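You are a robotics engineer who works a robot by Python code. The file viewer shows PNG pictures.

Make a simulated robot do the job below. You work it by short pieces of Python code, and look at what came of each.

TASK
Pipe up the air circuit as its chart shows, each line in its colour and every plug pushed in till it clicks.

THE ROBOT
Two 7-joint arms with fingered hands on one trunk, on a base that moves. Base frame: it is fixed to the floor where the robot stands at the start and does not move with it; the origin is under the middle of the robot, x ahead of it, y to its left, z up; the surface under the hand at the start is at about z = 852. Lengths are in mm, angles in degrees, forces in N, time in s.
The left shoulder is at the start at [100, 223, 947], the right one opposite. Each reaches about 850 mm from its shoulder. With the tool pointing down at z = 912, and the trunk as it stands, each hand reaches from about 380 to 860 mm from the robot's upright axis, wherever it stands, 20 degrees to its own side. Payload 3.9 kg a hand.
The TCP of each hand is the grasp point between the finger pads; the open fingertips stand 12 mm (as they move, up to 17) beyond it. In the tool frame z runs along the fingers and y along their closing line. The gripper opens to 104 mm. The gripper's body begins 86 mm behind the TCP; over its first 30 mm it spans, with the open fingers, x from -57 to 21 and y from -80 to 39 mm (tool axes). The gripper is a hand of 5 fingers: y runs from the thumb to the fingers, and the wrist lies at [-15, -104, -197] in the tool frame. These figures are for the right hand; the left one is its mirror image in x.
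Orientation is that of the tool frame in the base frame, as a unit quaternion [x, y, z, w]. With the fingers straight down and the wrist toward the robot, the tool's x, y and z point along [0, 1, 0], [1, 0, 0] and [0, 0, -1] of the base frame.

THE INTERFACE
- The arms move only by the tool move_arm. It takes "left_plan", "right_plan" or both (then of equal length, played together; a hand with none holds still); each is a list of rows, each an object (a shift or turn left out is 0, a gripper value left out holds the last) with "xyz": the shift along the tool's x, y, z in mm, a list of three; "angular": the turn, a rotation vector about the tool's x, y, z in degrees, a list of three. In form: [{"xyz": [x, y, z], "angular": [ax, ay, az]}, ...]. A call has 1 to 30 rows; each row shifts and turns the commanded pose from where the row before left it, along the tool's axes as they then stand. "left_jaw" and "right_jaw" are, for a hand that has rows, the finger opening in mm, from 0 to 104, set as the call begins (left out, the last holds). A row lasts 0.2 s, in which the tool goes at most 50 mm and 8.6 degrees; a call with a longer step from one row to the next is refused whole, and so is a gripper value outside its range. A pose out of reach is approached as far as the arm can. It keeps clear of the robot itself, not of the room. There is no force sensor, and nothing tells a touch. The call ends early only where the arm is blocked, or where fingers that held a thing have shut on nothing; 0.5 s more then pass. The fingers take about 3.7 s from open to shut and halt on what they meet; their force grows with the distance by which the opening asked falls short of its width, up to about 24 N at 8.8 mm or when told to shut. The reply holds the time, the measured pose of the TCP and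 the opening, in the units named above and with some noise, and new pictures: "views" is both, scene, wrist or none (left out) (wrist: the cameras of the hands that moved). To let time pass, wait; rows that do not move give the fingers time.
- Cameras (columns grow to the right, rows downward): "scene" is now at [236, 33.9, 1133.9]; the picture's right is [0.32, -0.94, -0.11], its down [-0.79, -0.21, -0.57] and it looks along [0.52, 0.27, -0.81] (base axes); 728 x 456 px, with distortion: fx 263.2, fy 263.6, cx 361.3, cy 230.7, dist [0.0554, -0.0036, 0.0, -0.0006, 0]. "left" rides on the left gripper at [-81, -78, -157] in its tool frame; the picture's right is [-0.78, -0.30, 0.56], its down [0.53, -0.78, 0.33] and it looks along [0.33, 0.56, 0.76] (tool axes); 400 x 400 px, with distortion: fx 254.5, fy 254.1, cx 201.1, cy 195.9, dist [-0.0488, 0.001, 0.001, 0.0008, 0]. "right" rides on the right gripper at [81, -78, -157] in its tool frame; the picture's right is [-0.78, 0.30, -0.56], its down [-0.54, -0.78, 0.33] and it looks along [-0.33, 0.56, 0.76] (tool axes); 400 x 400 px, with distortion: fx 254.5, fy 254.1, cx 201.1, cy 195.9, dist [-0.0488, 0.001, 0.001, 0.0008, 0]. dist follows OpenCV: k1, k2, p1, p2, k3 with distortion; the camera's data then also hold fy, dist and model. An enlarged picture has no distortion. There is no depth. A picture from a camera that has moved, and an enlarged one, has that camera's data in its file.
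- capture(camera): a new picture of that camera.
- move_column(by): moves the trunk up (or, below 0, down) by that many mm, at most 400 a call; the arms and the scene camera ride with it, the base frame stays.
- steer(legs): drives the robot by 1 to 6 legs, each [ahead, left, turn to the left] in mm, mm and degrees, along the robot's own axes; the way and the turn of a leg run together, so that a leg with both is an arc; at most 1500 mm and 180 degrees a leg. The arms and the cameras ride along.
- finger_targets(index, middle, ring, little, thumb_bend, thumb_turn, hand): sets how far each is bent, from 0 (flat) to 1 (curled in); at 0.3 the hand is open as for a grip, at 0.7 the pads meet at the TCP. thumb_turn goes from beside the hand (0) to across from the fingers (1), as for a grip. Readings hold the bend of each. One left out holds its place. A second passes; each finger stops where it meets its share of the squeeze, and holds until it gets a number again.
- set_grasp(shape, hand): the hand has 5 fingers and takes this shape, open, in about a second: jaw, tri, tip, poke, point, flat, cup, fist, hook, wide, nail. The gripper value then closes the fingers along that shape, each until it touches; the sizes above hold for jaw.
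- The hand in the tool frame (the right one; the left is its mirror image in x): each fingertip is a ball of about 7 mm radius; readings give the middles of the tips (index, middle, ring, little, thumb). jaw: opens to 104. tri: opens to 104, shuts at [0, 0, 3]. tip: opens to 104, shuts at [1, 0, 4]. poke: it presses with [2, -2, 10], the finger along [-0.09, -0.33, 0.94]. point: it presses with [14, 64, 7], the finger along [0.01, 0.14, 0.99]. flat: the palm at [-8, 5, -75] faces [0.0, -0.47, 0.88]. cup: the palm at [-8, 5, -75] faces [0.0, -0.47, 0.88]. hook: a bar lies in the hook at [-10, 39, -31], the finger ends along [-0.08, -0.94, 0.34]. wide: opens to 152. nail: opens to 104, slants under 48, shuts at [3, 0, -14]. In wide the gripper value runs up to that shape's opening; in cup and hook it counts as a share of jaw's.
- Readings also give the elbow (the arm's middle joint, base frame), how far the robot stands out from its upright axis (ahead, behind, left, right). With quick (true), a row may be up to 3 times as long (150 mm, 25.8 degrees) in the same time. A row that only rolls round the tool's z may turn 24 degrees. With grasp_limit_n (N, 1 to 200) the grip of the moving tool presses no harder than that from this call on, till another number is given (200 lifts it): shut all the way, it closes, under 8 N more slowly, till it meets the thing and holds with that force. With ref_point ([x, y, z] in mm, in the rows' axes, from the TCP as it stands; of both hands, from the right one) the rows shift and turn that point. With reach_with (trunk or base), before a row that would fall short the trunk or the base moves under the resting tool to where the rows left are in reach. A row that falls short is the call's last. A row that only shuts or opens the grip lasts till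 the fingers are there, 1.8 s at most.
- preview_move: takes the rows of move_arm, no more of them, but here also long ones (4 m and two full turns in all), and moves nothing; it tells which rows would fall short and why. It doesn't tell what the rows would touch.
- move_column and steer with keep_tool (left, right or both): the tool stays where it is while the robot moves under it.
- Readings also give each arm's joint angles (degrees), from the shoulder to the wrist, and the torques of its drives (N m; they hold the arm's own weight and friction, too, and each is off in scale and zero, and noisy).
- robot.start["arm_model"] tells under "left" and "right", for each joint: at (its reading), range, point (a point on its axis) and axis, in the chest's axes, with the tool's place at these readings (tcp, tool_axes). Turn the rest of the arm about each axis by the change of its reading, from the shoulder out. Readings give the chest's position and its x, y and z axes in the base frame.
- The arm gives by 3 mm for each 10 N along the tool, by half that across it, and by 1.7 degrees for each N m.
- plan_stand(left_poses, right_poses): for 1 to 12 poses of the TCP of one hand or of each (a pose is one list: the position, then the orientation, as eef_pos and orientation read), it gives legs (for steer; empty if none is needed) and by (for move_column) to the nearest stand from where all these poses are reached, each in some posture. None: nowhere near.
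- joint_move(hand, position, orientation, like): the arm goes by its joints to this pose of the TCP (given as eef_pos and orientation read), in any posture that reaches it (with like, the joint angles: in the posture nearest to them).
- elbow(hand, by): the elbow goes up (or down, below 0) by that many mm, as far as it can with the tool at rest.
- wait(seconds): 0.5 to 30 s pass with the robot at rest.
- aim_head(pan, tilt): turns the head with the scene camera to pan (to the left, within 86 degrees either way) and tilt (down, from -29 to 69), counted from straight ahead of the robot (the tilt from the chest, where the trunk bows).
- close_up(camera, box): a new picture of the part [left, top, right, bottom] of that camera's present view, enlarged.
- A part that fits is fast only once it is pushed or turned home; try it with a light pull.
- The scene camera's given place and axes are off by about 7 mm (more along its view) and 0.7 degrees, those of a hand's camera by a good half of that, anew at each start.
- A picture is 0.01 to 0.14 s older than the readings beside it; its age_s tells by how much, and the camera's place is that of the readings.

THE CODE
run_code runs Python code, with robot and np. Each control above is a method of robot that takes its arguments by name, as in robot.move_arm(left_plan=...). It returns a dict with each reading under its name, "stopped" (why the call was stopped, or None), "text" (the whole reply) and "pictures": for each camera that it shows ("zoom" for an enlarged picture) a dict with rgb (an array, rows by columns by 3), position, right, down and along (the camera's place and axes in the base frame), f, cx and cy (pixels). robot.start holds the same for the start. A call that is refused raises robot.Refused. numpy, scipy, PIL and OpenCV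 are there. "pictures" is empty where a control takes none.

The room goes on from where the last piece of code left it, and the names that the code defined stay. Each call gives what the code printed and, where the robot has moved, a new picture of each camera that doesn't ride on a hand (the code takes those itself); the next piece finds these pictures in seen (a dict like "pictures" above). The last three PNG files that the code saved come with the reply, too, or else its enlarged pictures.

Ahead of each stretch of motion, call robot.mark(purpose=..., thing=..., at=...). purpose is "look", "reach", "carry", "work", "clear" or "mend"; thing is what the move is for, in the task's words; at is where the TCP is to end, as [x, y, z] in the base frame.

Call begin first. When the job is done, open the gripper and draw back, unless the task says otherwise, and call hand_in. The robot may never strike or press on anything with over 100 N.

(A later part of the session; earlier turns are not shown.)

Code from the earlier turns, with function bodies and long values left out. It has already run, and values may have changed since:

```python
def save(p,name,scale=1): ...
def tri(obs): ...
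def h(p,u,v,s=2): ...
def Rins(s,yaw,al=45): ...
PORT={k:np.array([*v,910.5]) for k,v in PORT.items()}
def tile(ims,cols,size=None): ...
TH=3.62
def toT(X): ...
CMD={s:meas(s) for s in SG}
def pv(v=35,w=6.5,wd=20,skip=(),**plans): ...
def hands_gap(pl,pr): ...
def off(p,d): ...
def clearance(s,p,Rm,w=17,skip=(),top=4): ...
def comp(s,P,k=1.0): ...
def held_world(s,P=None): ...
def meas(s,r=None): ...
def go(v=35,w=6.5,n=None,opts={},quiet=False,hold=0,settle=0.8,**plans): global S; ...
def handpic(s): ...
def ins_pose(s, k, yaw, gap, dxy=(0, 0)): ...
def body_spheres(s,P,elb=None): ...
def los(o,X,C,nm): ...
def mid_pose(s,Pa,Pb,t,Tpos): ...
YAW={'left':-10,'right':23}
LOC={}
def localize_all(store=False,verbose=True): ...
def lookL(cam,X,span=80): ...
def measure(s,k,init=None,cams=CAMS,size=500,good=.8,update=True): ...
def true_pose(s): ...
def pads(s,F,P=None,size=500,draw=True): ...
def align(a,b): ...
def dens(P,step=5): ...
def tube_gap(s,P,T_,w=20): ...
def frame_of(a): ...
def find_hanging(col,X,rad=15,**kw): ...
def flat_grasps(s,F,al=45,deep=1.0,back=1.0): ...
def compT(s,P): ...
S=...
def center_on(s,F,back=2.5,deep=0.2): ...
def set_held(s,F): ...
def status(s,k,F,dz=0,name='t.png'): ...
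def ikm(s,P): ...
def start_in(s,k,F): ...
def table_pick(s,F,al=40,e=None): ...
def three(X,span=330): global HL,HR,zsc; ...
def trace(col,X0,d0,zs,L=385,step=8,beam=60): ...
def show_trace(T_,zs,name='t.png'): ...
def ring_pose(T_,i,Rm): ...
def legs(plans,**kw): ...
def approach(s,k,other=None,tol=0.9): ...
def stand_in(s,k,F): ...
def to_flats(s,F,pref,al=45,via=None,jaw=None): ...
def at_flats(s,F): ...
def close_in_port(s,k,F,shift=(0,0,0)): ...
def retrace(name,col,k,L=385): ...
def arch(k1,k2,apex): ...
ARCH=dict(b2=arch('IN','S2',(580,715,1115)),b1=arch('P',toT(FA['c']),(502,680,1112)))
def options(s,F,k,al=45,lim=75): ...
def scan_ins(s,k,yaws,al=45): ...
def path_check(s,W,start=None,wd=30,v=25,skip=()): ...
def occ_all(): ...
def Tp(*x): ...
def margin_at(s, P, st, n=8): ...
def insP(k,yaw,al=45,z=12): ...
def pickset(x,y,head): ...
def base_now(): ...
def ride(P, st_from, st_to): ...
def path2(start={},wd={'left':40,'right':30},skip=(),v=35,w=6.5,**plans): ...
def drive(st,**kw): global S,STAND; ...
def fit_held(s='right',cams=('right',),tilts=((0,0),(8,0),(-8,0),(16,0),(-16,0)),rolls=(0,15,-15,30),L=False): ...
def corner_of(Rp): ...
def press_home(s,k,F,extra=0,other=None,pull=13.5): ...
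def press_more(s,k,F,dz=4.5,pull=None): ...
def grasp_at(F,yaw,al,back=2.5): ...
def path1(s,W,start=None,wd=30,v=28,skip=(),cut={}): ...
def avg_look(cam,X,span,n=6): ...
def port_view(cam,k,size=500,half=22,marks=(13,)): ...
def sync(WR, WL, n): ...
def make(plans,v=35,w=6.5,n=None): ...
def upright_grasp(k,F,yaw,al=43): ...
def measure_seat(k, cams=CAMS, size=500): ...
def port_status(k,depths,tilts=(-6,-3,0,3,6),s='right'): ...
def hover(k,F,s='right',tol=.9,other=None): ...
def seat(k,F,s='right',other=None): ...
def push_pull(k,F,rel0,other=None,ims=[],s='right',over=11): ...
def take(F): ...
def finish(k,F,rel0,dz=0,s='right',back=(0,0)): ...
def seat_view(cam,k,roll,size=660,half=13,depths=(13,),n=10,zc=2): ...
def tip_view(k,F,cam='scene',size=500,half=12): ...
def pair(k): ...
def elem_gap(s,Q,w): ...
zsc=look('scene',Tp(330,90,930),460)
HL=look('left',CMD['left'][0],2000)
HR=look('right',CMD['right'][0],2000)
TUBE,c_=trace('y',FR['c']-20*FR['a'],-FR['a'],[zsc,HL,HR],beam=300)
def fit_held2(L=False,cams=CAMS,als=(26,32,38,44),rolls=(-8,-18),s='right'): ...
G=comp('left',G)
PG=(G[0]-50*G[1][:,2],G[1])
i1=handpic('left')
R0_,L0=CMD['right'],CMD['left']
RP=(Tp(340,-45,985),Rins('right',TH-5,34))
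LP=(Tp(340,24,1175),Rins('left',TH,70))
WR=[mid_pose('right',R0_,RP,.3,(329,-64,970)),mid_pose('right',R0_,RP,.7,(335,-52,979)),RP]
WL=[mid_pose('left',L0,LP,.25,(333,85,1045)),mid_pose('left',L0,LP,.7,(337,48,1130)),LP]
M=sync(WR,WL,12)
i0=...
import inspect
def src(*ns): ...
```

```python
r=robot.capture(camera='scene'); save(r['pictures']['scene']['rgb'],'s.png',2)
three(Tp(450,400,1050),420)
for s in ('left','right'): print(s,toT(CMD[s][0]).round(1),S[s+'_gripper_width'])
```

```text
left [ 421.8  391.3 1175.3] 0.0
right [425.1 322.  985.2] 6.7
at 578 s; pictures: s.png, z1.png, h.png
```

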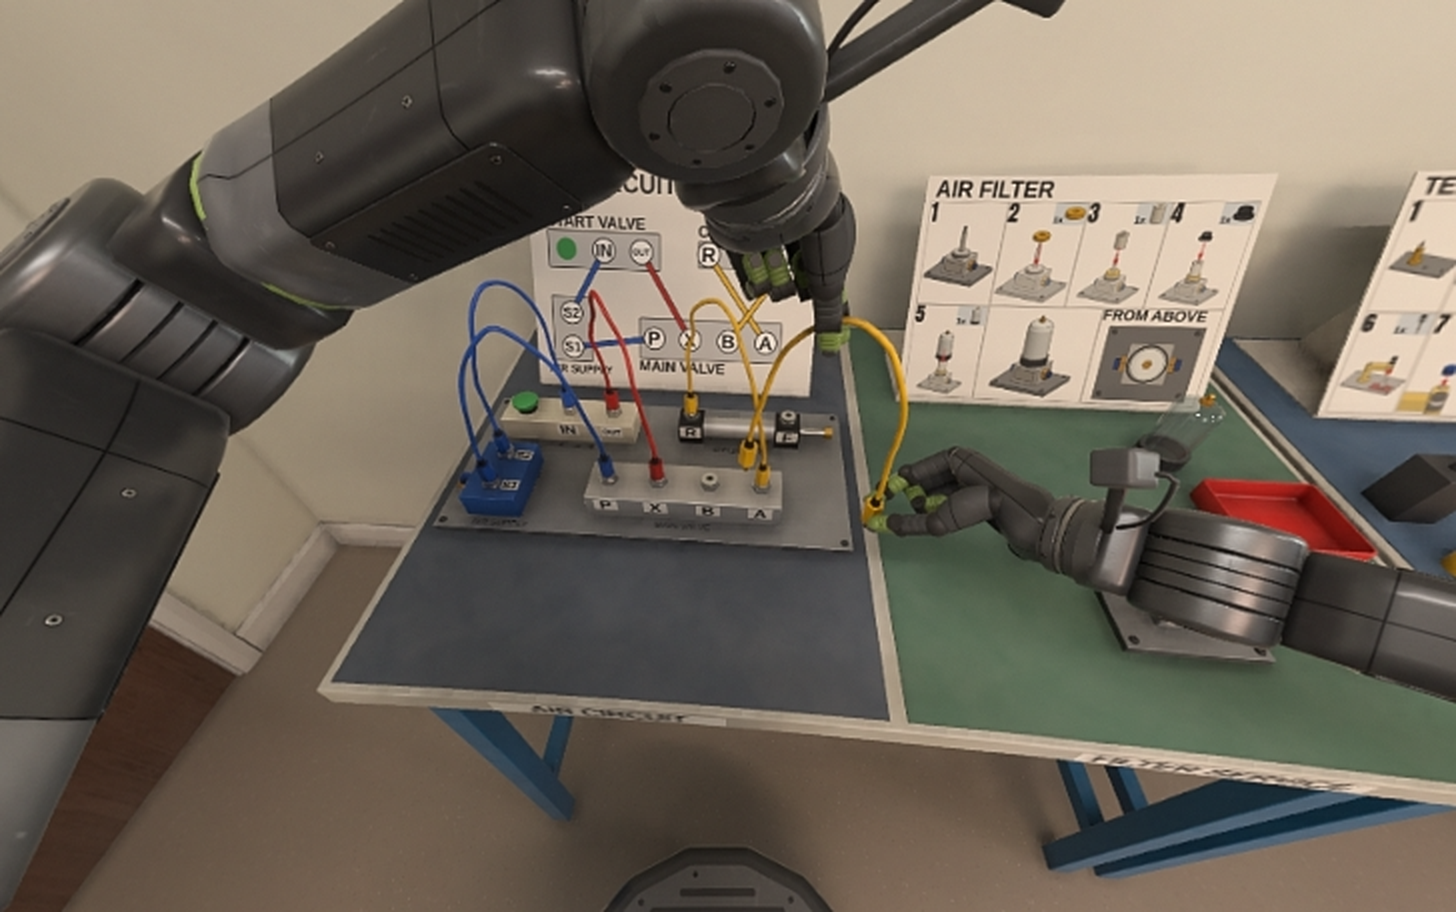

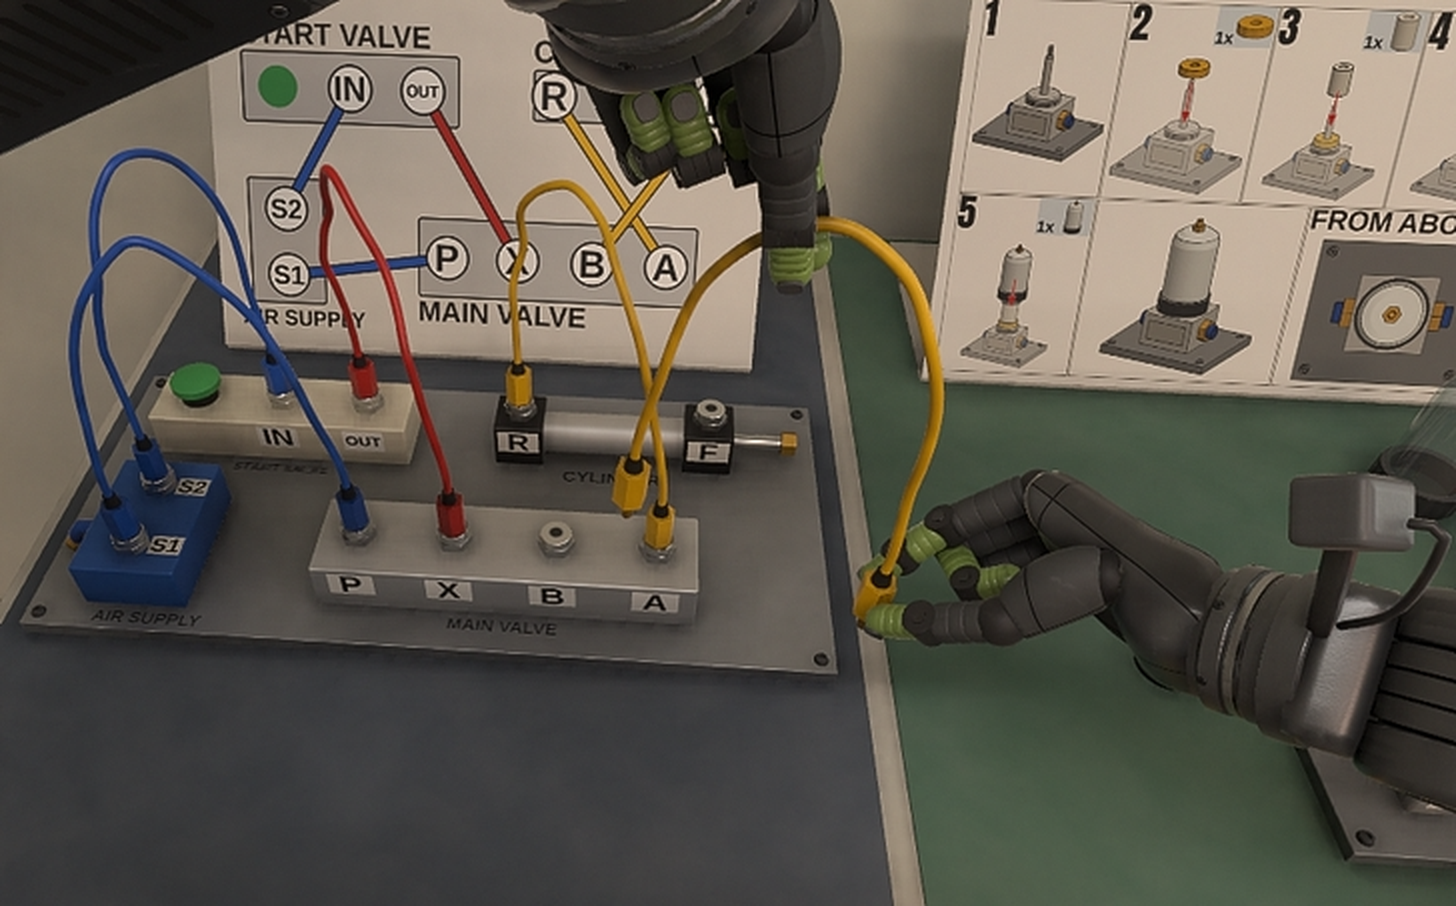

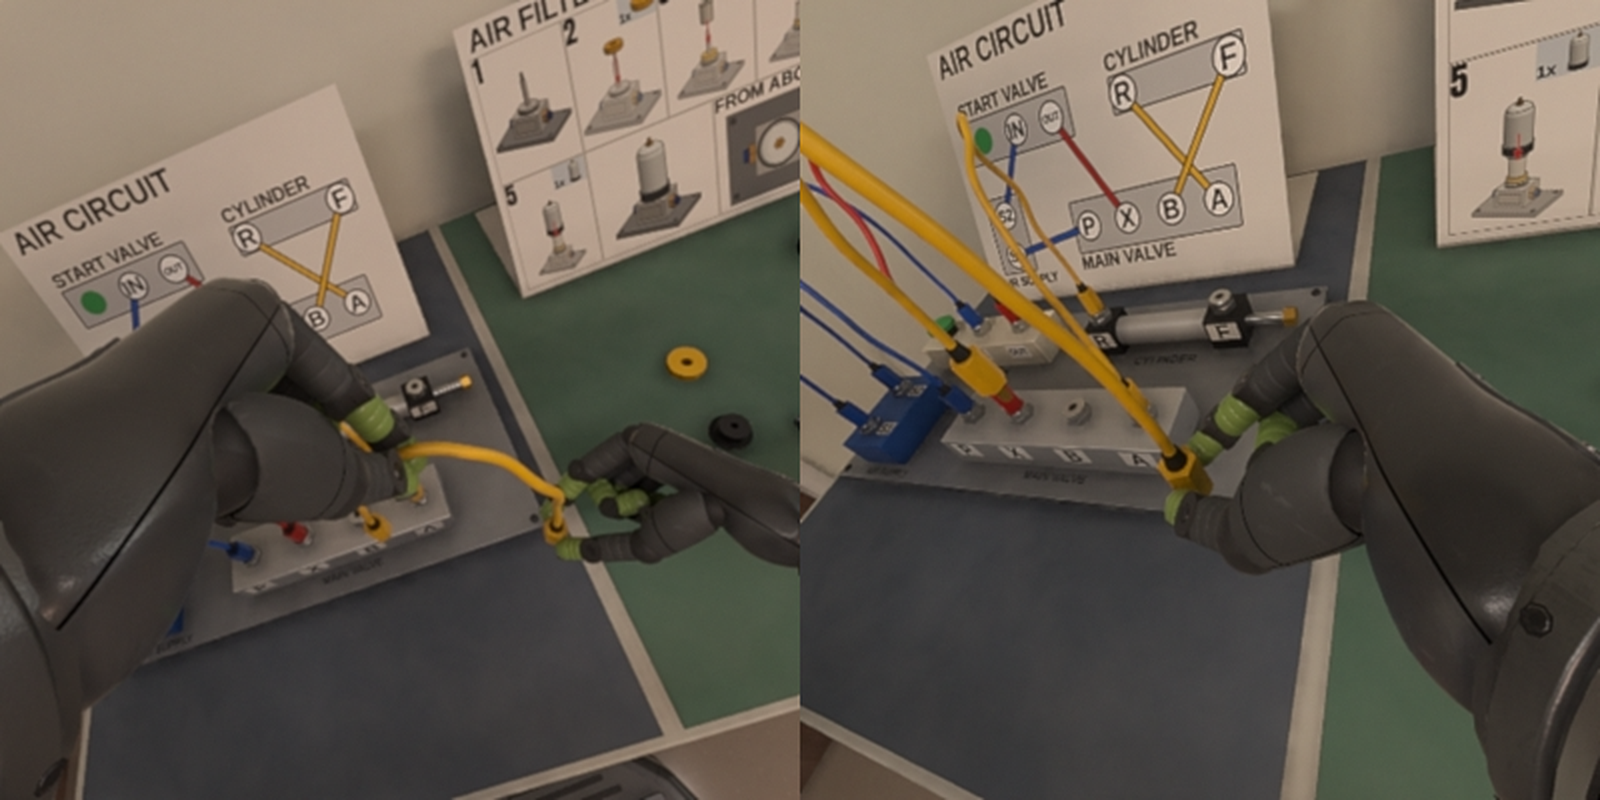

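```python
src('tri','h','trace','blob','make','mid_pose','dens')
localize_all()
three(Tp(450,400,1050),420)
X,e=tri([h(zsc,631,485),h(HL,376,526),h(HR,181,373)]); print(toT(X).round(1),e)
c,Rp=held_world('right',CMD['right']); print(toT(c).round(1),toT(Rp[:,2]))
print(toT(CMD['left'][1][:,0]),toT(CMD['left'][1][:,1]),toT(CMD['left'][1][:,2]))
print([toT(p).round() for p in ARCH['y1'][::max(1,len(ARCH['y1'])//14)]])
```

```text
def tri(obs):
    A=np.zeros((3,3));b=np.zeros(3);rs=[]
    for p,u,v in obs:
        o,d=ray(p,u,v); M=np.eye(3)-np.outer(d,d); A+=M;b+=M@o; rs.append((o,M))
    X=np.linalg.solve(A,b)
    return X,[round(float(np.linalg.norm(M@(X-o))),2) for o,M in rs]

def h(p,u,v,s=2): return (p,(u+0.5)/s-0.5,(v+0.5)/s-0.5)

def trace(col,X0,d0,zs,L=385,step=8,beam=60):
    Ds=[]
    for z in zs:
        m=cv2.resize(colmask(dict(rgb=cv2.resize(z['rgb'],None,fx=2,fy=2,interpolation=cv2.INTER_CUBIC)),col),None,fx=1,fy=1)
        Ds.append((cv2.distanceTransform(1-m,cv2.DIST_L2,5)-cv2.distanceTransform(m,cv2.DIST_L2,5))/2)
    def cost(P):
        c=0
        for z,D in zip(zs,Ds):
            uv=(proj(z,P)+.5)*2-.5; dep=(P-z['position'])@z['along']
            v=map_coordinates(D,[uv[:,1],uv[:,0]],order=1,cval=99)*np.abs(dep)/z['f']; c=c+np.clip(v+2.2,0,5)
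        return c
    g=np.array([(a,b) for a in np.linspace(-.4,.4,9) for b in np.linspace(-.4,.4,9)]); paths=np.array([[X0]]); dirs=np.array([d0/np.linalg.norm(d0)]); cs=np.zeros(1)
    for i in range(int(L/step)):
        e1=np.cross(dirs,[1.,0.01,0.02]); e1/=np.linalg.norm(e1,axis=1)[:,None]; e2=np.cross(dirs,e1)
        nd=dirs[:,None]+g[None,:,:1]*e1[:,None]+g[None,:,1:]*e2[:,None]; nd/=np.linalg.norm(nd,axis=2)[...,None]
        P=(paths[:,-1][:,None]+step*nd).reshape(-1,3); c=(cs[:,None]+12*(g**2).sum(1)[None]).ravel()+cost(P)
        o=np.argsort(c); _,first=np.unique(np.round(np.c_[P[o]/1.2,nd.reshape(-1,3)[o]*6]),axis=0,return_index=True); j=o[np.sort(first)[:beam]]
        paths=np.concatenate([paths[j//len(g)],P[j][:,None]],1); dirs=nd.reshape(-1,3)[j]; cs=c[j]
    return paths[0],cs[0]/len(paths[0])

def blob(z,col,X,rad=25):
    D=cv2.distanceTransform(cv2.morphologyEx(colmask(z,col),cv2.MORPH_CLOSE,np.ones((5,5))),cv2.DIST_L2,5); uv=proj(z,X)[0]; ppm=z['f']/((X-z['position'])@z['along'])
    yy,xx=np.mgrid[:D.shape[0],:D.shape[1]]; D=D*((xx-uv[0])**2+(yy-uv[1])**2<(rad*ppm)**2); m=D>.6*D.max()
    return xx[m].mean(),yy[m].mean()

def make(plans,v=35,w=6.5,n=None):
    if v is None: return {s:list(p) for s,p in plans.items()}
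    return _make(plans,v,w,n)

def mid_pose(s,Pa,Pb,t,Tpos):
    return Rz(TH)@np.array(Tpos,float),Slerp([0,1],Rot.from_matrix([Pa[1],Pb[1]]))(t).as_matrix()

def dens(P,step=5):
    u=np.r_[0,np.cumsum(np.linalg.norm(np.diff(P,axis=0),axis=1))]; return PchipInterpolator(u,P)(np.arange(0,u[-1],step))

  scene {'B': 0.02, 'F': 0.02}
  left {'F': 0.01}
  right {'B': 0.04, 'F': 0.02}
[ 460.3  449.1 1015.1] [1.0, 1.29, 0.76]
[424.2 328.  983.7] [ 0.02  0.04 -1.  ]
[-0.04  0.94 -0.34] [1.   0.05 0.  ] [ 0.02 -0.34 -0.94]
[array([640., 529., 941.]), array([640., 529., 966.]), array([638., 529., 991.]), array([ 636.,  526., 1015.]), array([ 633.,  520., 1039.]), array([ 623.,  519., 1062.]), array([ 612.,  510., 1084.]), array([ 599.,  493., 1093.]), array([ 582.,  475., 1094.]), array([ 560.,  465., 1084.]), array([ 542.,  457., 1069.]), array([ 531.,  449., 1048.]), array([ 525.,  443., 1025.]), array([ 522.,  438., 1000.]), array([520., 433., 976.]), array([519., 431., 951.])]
at 583 s; pictures: z1.png, h.png
```

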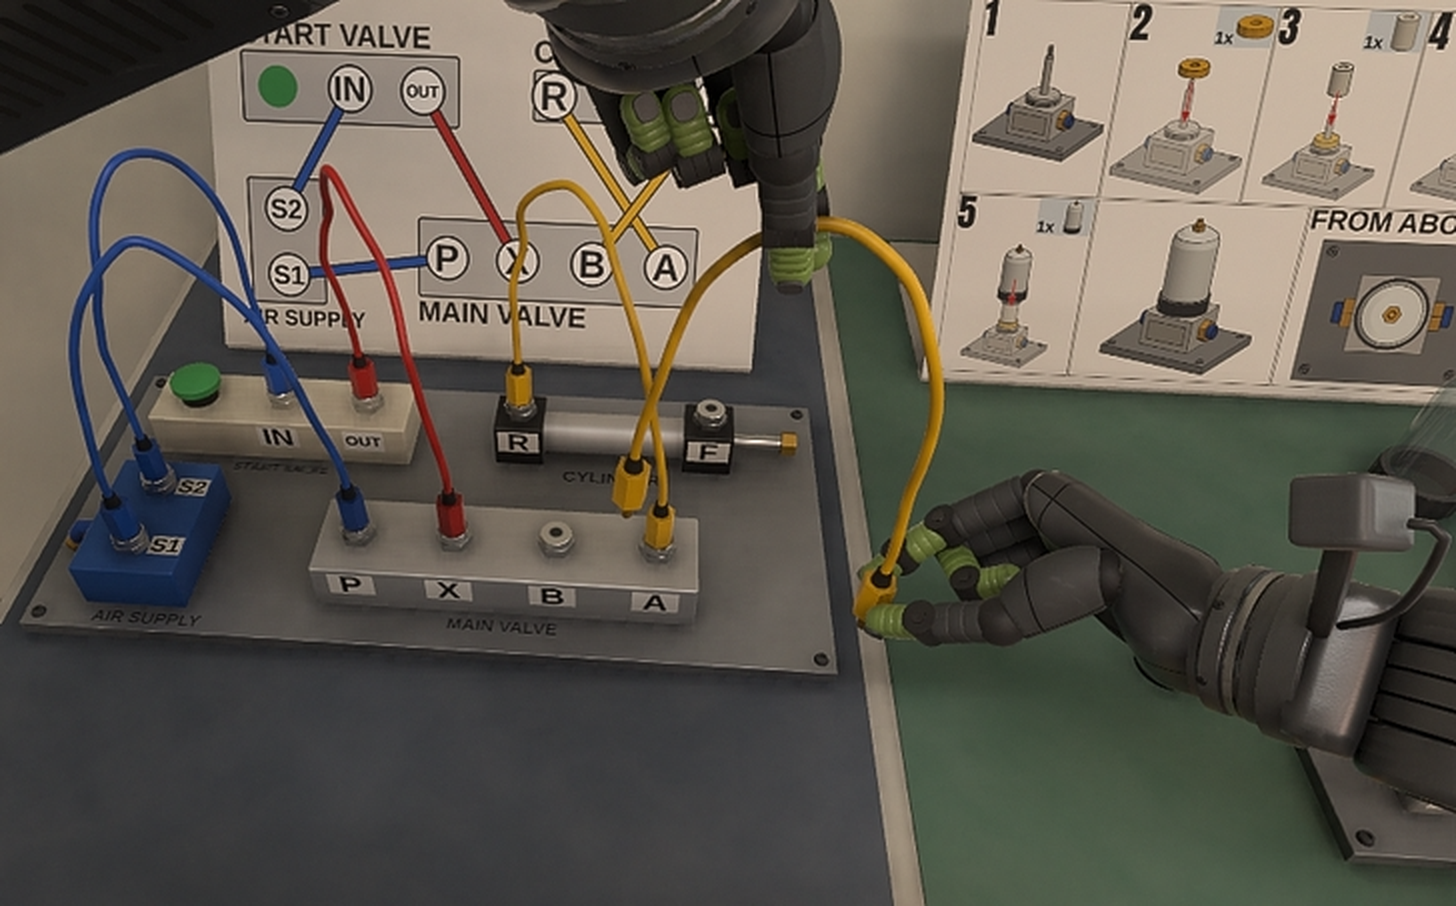

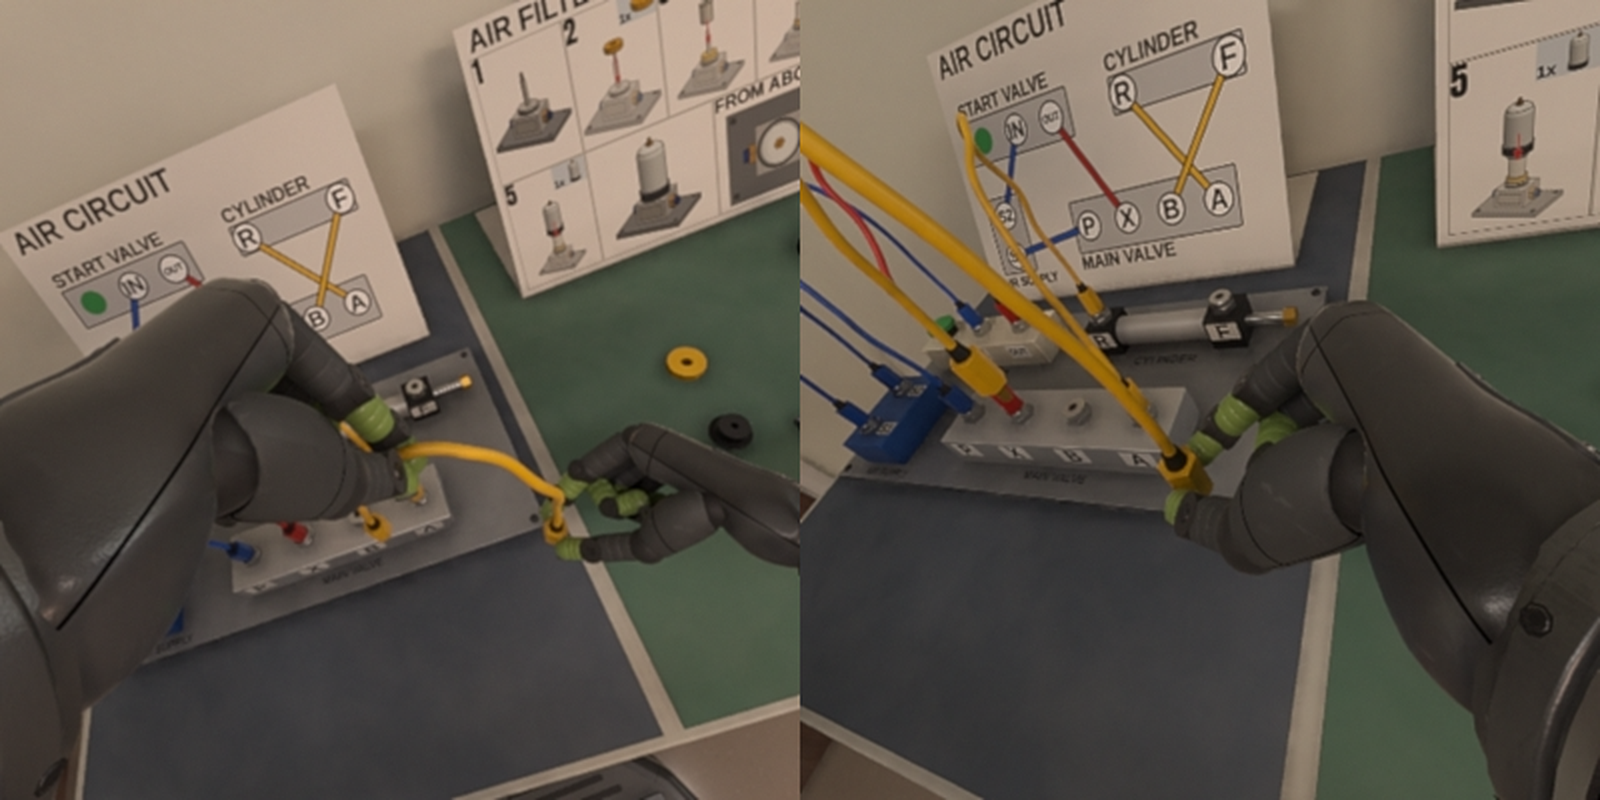

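```python
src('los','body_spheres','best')
print('cam',toT(LOC['scene'][0]).round())
for yw in (-20,-12,-4):
    IF=ins_pose('right','F',yw,7); print(yw,toT(IF[0]).round(),ikm('right',IF),clearance('right',*IF,17,skip=['F'],top=3), 'regrip',ikm('right',insP('F',yw+23,43)),clearance('right',*insP('F',yw+23,43),30,skip=['F'],top=3),'alt',ikm('right',insP('F',yw-37,43)),clearance('right',*insP('F',yw-37,43),30,skip=['F'],top=3))
IF=ins_pose('right','F',-12,7)
for pos in [(548,440,1113),(560,450,1120)]:
  for yw in (25,35,45,55,65):
    for al in (70,55):
        L=(Tp(*pos),Rins('left',TH+yw,al))
        print(pos,yw,al,ikm('left',L),[(n,*tube_gap('left',L,T_,0)) for n,T_ in ARCH.items() if tube_gap('left',L,T_,0)[0]<40],hands_gap(L,IF)[0],hands_gap(L,insP('B',-65,48,45))[0],'F',los(LOC['scene'][0],PORT['F']+[0,0,10],*body_spheres('left',L)),'B',los(LOC['scene'][0],PORT['B']+[0,0,10],*body_spheres('left',L)))
```

```text
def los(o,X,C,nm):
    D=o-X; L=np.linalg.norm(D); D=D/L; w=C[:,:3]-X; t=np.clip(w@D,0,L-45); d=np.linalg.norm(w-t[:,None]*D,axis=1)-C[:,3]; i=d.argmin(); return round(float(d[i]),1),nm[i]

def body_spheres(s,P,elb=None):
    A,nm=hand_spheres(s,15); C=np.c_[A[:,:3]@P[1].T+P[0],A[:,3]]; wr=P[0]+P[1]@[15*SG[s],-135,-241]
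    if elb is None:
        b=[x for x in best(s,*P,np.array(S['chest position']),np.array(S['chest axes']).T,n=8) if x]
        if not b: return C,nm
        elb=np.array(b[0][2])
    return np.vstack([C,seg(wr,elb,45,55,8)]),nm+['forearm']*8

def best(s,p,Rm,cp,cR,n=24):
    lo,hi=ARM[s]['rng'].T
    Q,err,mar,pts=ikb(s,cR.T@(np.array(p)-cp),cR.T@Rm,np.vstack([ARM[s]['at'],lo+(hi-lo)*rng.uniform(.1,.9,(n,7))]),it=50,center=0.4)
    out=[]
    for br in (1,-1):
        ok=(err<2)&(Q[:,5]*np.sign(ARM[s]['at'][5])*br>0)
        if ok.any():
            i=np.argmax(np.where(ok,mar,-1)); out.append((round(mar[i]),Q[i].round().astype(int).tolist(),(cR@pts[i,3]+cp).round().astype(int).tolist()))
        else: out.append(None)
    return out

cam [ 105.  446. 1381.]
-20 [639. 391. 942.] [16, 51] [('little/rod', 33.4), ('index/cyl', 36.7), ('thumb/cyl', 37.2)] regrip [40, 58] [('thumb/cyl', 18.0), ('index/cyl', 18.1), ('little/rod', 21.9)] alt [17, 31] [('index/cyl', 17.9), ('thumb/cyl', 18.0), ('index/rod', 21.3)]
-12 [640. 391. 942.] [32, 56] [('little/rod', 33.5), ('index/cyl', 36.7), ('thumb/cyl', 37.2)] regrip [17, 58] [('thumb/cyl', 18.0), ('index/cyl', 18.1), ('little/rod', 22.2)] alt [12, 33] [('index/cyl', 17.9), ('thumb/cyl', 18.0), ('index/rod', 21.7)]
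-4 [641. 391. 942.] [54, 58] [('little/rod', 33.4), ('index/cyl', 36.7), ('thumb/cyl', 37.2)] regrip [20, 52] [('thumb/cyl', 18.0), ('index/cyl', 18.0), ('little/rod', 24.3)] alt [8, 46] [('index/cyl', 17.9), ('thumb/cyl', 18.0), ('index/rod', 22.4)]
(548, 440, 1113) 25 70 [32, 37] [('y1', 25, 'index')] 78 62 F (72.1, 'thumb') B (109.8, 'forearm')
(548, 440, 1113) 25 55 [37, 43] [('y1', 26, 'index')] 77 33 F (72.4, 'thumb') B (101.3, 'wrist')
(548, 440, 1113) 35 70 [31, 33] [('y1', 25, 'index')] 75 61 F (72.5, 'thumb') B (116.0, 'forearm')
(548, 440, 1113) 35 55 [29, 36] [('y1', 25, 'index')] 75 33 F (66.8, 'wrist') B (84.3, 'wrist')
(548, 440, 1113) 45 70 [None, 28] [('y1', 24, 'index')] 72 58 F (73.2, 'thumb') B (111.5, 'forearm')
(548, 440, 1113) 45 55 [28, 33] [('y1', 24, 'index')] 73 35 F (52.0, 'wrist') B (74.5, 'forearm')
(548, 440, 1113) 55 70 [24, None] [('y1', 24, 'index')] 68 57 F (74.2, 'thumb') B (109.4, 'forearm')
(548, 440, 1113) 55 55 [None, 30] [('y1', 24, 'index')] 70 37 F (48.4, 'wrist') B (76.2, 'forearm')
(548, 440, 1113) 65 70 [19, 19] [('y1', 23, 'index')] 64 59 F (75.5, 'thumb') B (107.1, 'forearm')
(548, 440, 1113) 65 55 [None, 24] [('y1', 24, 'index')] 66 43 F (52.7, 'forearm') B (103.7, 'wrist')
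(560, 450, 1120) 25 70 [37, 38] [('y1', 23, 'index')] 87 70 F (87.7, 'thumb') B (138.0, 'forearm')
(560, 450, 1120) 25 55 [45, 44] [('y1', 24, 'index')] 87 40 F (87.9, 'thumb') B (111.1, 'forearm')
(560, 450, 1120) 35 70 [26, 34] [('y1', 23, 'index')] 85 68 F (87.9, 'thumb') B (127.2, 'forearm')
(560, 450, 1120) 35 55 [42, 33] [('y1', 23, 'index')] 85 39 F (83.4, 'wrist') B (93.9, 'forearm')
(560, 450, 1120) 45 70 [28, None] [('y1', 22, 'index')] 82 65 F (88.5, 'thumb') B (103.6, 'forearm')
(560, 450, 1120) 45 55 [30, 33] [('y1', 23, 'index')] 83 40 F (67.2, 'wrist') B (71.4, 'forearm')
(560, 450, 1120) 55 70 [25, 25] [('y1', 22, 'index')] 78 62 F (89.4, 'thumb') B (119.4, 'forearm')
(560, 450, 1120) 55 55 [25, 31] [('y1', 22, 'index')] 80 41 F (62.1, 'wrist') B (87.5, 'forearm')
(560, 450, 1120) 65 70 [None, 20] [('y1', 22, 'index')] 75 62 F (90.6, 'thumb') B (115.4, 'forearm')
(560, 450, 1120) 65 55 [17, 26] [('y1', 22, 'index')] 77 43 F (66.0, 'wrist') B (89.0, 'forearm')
at 583 s; pictures: none, as the robot has not moved
```

```python
YAW['right']=-14
IF=ins_pose('right','F',YAW['right'],7)
LA=(Tp(551,440,1114),Rins('left',TH+50,70))
WR=[mid_pose('right',CMD['right'],IF,.5,(535,345,982)),mid_pose('right',CMD['right'],IF,.9,(615,378,960)),IF]
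WL=[mid_pose('left',CMD['left'],LA,.5,(480,410,1160)),mid_pose('left',CMD['left'],LA,.87,(532,430,1132)),LA]
M=sync(WR,WL,16)
path2(v=None,wd={'left':0,'right':17},skip=['F'],**M); legs(M,v=None)
print(S['left_joint angles'],S['right_joint angles'])
```

```text
every row is in reach
left fingertips at the last pose, as now bent (base frame): [[525.0, 475.0, 1113.0], [497.0, 491.0, 1167.0], [481.0, 500.0, 1169.0], [470.0, 507.0, 1170.0], [516.0, 475.0, 1112.0]]
right fingertips at the last pose, as now bent (base frame): [[626.0, 436.0, 941.0], [601.0, 387.0, 969.0], [595.0, 373.0, 959.0], [592.0, 362.0, 954.0], [599.0, 439.0, 942.0]]
0 ('r', [432, 323, 985], ('index/A', 113.2), []) ('l', [425, 392, 1175], '', []) 140
1 ('r', [446, 325, 985], ('index/A', 105.2), []) ('l', [432, 394, 1174], '', []) 136
2 ('r', [463, 327, 985], ('index/A', 96.5), []) ('l', [440, 397, 1172], '', []) 130
3 ('r', [480, 331, 984], ('index/A', 89.5), []) ('l', [449, 400, 1170], '', []) 124
4 ('r', [497, 335, 984], ('index/A', 84.8), []) ('l', [458, 403, 1167], '', []) 119
5 ('r', [514, 339, 983], ('thumb/A', 78.5), []) ('l', [468, 406, 1164], '', []) 113
6 ('r', [530, 344, 982], ('thumb/A', 72.8), []) ('l', [477, 409, 1161], '', []) 107
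7 ('r', [547, 349, 981], ('thumb/A', 67.4), []) ('l', [487, 413, 1157], '', []) 101
8 ('r', [564, 355, 978], ('thumb/A', 63.1), []) ('l', [498, 416, 1153], '', []) 95
9 ('r', [581, 362, 973], ('thumb/A', 62.4), []) ('l', [508, 420, 1147], '', []) 88
10 ('r', [597, 369, 967], ('index/cyl', 62.8), []) ('l', [519, 425, 1141], '', []) 82
11 ('r', [612, 377, 961], ('index/cyl', 55.6), []) ('l', [530, 429, 1133], '', []) 75
12 ('r', [624, 382, 955], ('little/rod', 48.4), []) ('l', [538, 433, 1127], '', []) 71
13 ('r', [632, 387, 949], ('little/rod', 40.7), []) ('l', [545, 436, 1121], '', []) 69
14 ('r', [637, 390, 945], ('little/rod', 35.8), []) ('l', [549, 439, 1116], '', []) 67
15 ('r', [639, 391, 942], ('little/rod', 33.4), []) ('l', [551, 440, 1114], '', [('y1', 24, 'index')]) 66
boot to ring [190, 190, 189, 188, 187, 187, 186, 185, 186, 186, 187, 187, 188, 188, 189, 189]
[99.4, 12.1, -63.0, 107.8, 66.0, -98.6, 94.2] [82.2, 78.9, -100.8, 131.6, -149.5, 17.2, -63.3]
at 586 s; pictures: scene
```

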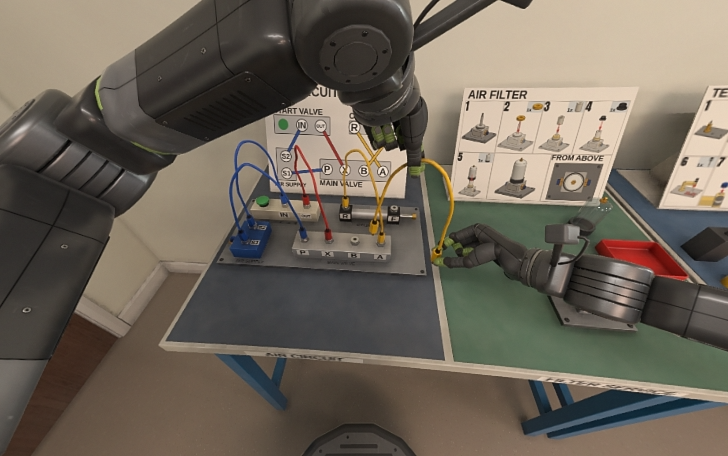

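```python
robot.mark(purpose='carry',thing='second yellow line to port F',at=IF[0].round().tolist())
ok=go(v=None,**M,settle=1.0)
localize_all(); FB=measure('right','F'); pads('right',FB); save(tile(FB['ims'],3),'t.png')
three(Tp(560,440,1000),420)
```

```text
right at [613.4 431.8 945.1] err [-0.1  0.9  2.8] (reply [-0.1  2.5  1.3] ) rot [ 0.5 -0.4 -0.2] w 6.7 q [  80   43  -96   90 -147   23  -57] elb [ 300   51 1126]
left at [ 523.1  474.4 1115.9] err [1.  0.5 1.9] (reply [-0.2  1.   2.1] ) rot [-0.3 -0.4  0.1] w 0.0 q [ 105    5  -85   83   60 -103  125] elb [ 283  721 1254]
  scene {'B': 0.02, 'F': 0.02}
  left {'B': 0.0}
  right {}
right F tip-port [1.17 2.11 8.15] tilt [-0.2  1.1] | held [ 4.1 -0.3  6.6] al 37.3 skew 0.6 roll -6.8 | n [36, 43, 35] [0.88, 0.98, 0.96] off 0.49
    index y 14.3 toward-hand 3.0 toward-tip -0.2 | angle from corner (+ toward hand) 5 22 0.21
    thumb y -14.3 toward-hand 3.0 toward-tip 0.2 | angle from corner (+ toward hand) 18 74 0.37
at 596 s; pictures: scene, t.png, z1.png, h.png
```

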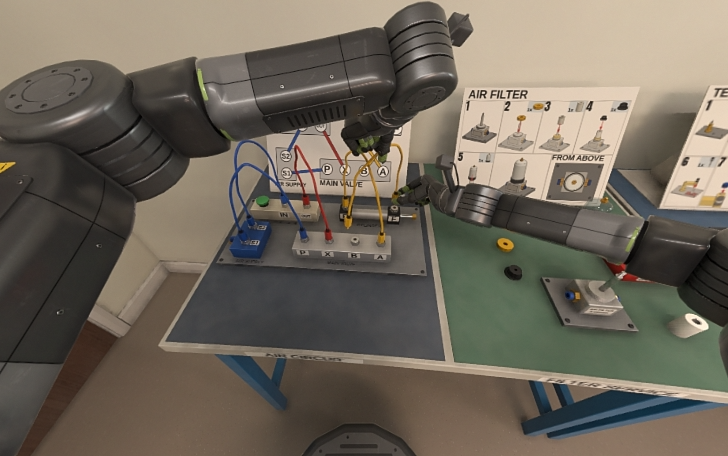

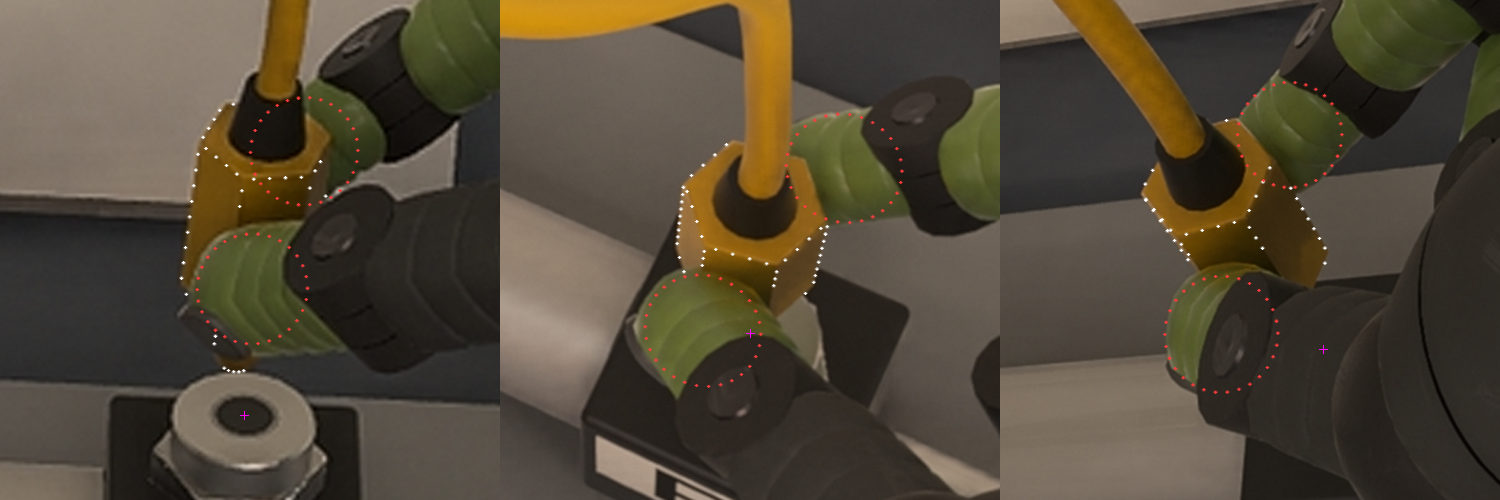

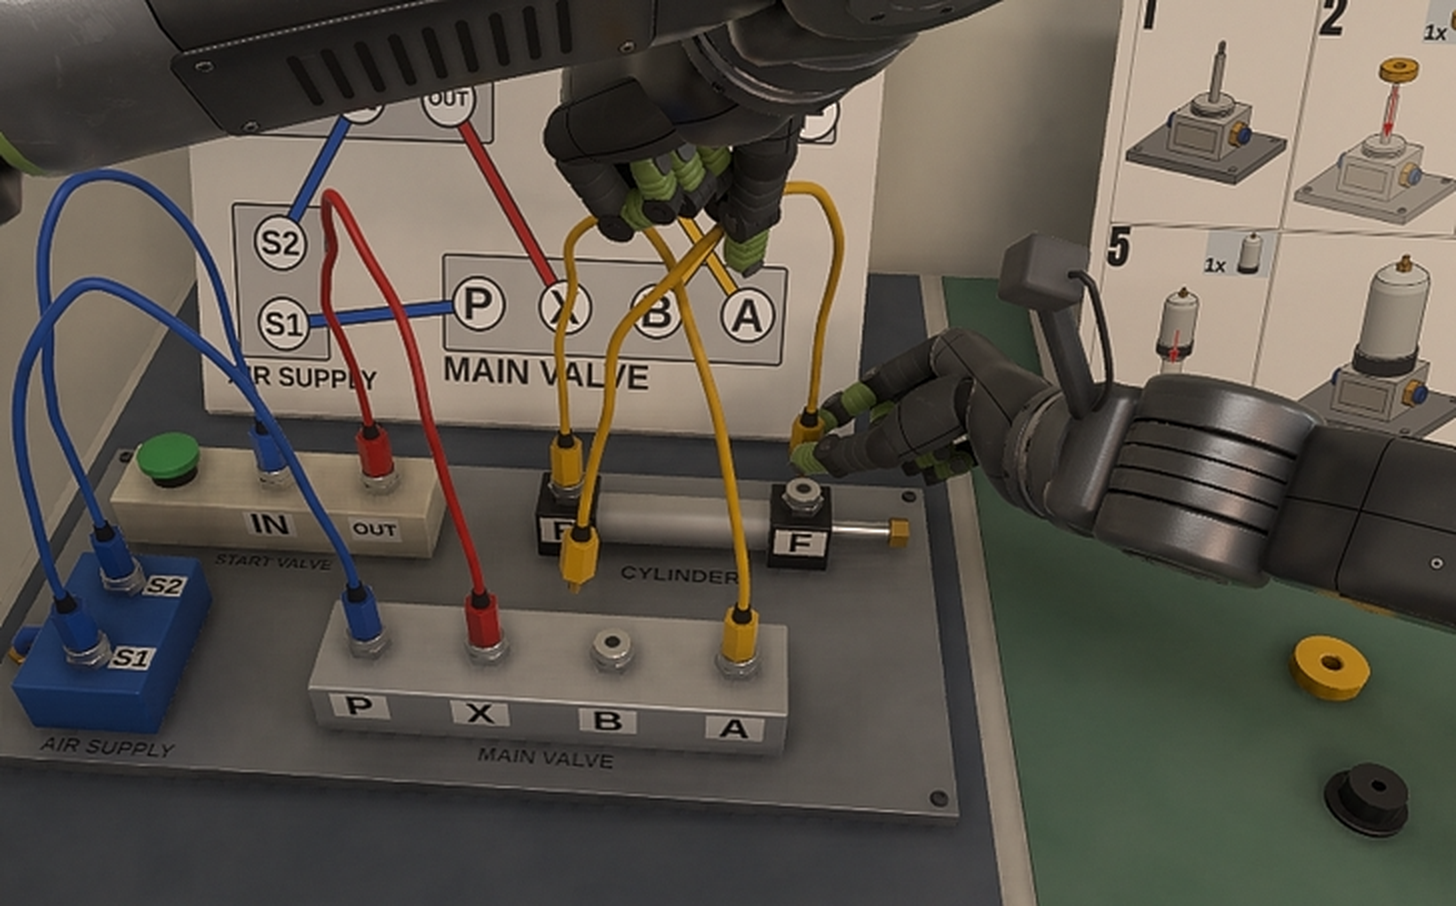

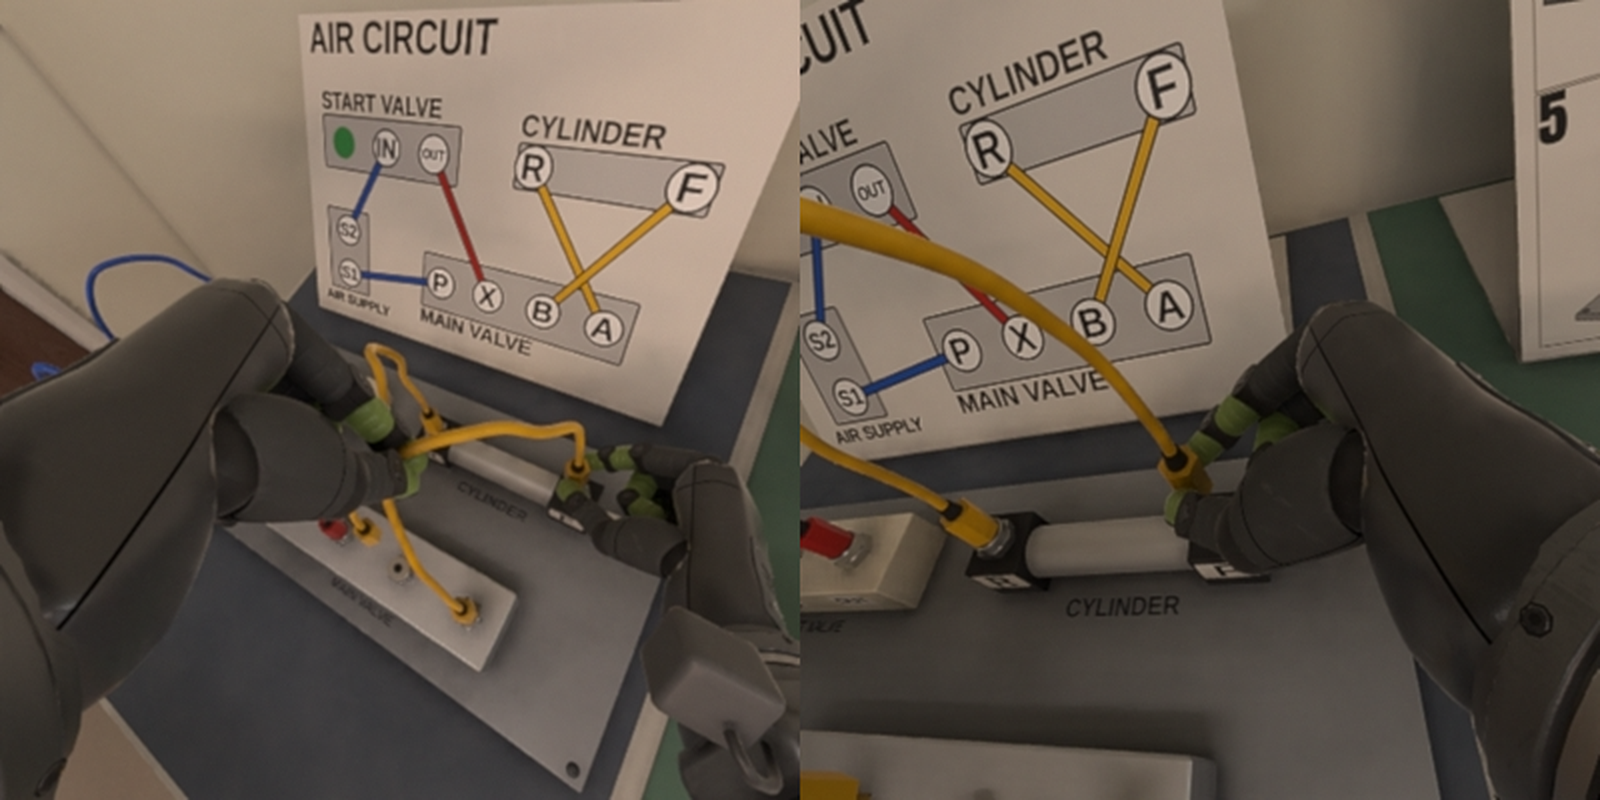

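```python
X,e=tri([h(zsc,579,558),h(HL,368,532)]); print('hang',toT(X).round(1),e)
robot.mark(purpose='carry',thing='yellow plug into port F',at=(CMD['right'][0]-FB['d']-[0,0,4]).round().tolist())
FB=hover('F',FB,other=off(CMD['left'],(6,-4,-2)))
print(FB['ok'])
```

```text
hang [528.7 508.9 957.2] [0.69, 0.69]
right F tip-port [0.45 0.9  2.87] tilt [-0.2  1.3] | held [ 5.  -0.1  6.6] al 37.5 skew 0.6 roll -7.3 | n [37, 43, 35] [0.91, 0.97, 0.97] off 0.37
right F tip-port [-3.41 -0.12  4.77] tilt [-4.5  0.7] | held [ 6.8 -1.7  4.9] al 36.1 skew -3.6 roll -8.1 | n [37, 43, 35] [0.85, 0.9, 0.89] off 0.16
right F tip-port [-1.34  0.09  1.64] tilt [-3.5  0.1] | held [ 6.4 -3.   5.4] al 35.7 skew -2.5 roll -7.9 | n [40, 43, 36] [0.82, 0.92, 0.88] off 0.32
False
at 608 s; pictures: scene, t.png
```

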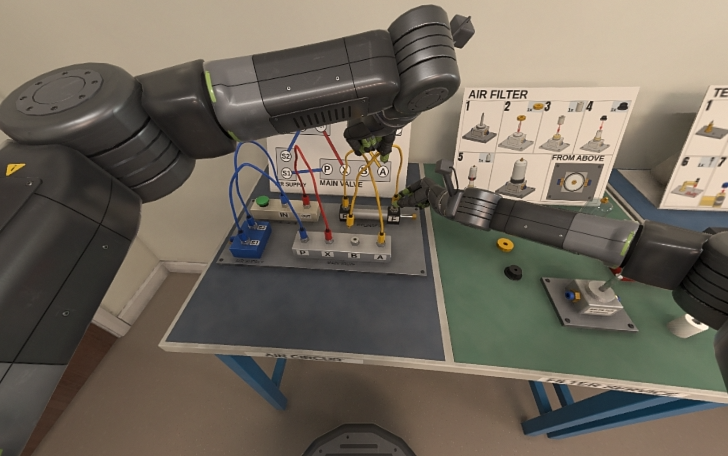

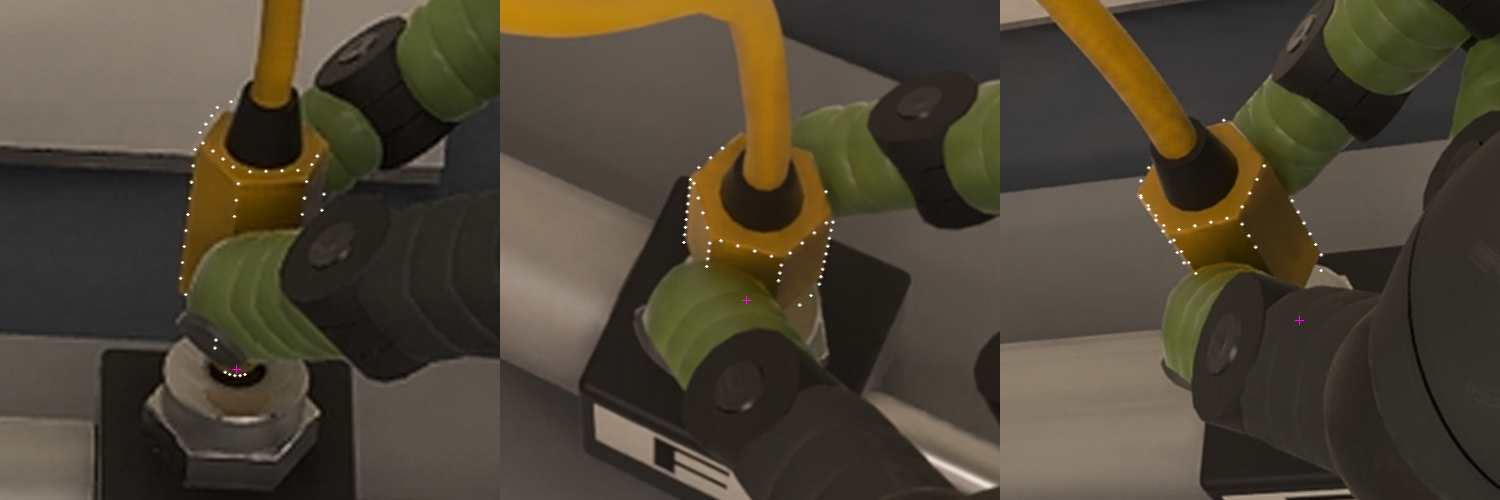

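```python
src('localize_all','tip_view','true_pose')
localize_all()
c,Rp=held_world('right',CMD['right'])
p,R_=CMD['right']; c0=p+R_@np.array([4.8,-0.2,6.6]); R0_=align(Rp[:,2],np.array([0,0.02,-1.]))@Rp
print('pred tip',(c0+25*R0_[:,2]-PORT['F']).round(1))
F1=measure('right','F',init=(c0,R0_),good=.95,update=False); pads('right',F1)
print('true-cmd',(true_pose('right')[0]-CMD['right'][0]).round(1),'meas-cmd',(meas('right')[0]-CMD['right'][0]).round(1))
save(tile(F1['ims'],3),'t.png'); save(lookL('scene',PORT['F']+[0,0,12],45),'z1.png',2)
```

```text
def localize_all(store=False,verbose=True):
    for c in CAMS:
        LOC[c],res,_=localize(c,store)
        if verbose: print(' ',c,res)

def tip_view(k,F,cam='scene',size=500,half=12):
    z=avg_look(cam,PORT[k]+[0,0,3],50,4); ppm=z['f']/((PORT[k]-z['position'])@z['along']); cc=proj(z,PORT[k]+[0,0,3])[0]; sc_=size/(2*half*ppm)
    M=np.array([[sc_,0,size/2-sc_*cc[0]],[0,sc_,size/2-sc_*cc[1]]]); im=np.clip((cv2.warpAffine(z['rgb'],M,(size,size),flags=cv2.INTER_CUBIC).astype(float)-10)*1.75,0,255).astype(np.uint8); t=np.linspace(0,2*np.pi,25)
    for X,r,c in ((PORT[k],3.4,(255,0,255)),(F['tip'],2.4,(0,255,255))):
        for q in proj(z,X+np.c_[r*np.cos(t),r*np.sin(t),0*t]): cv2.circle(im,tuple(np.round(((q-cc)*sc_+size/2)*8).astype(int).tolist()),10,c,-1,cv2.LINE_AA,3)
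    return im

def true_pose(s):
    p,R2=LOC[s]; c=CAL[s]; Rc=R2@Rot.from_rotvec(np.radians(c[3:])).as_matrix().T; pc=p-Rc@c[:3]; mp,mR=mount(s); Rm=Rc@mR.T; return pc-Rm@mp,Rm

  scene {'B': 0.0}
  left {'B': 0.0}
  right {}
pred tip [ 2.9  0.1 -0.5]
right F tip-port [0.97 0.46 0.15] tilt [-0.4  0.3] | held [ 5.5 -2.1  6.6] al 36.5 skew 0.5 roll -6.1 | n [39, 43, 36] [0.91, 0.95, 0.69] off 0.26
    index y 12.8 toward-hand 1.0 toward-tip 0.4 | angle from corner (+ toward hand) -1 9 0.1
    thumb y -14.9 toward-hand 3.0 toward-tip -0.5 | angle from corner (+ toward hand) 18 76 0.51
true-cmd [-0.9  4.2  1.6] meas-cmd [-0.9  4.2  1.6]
at 608 s; pictures: t.png, z1.png
```

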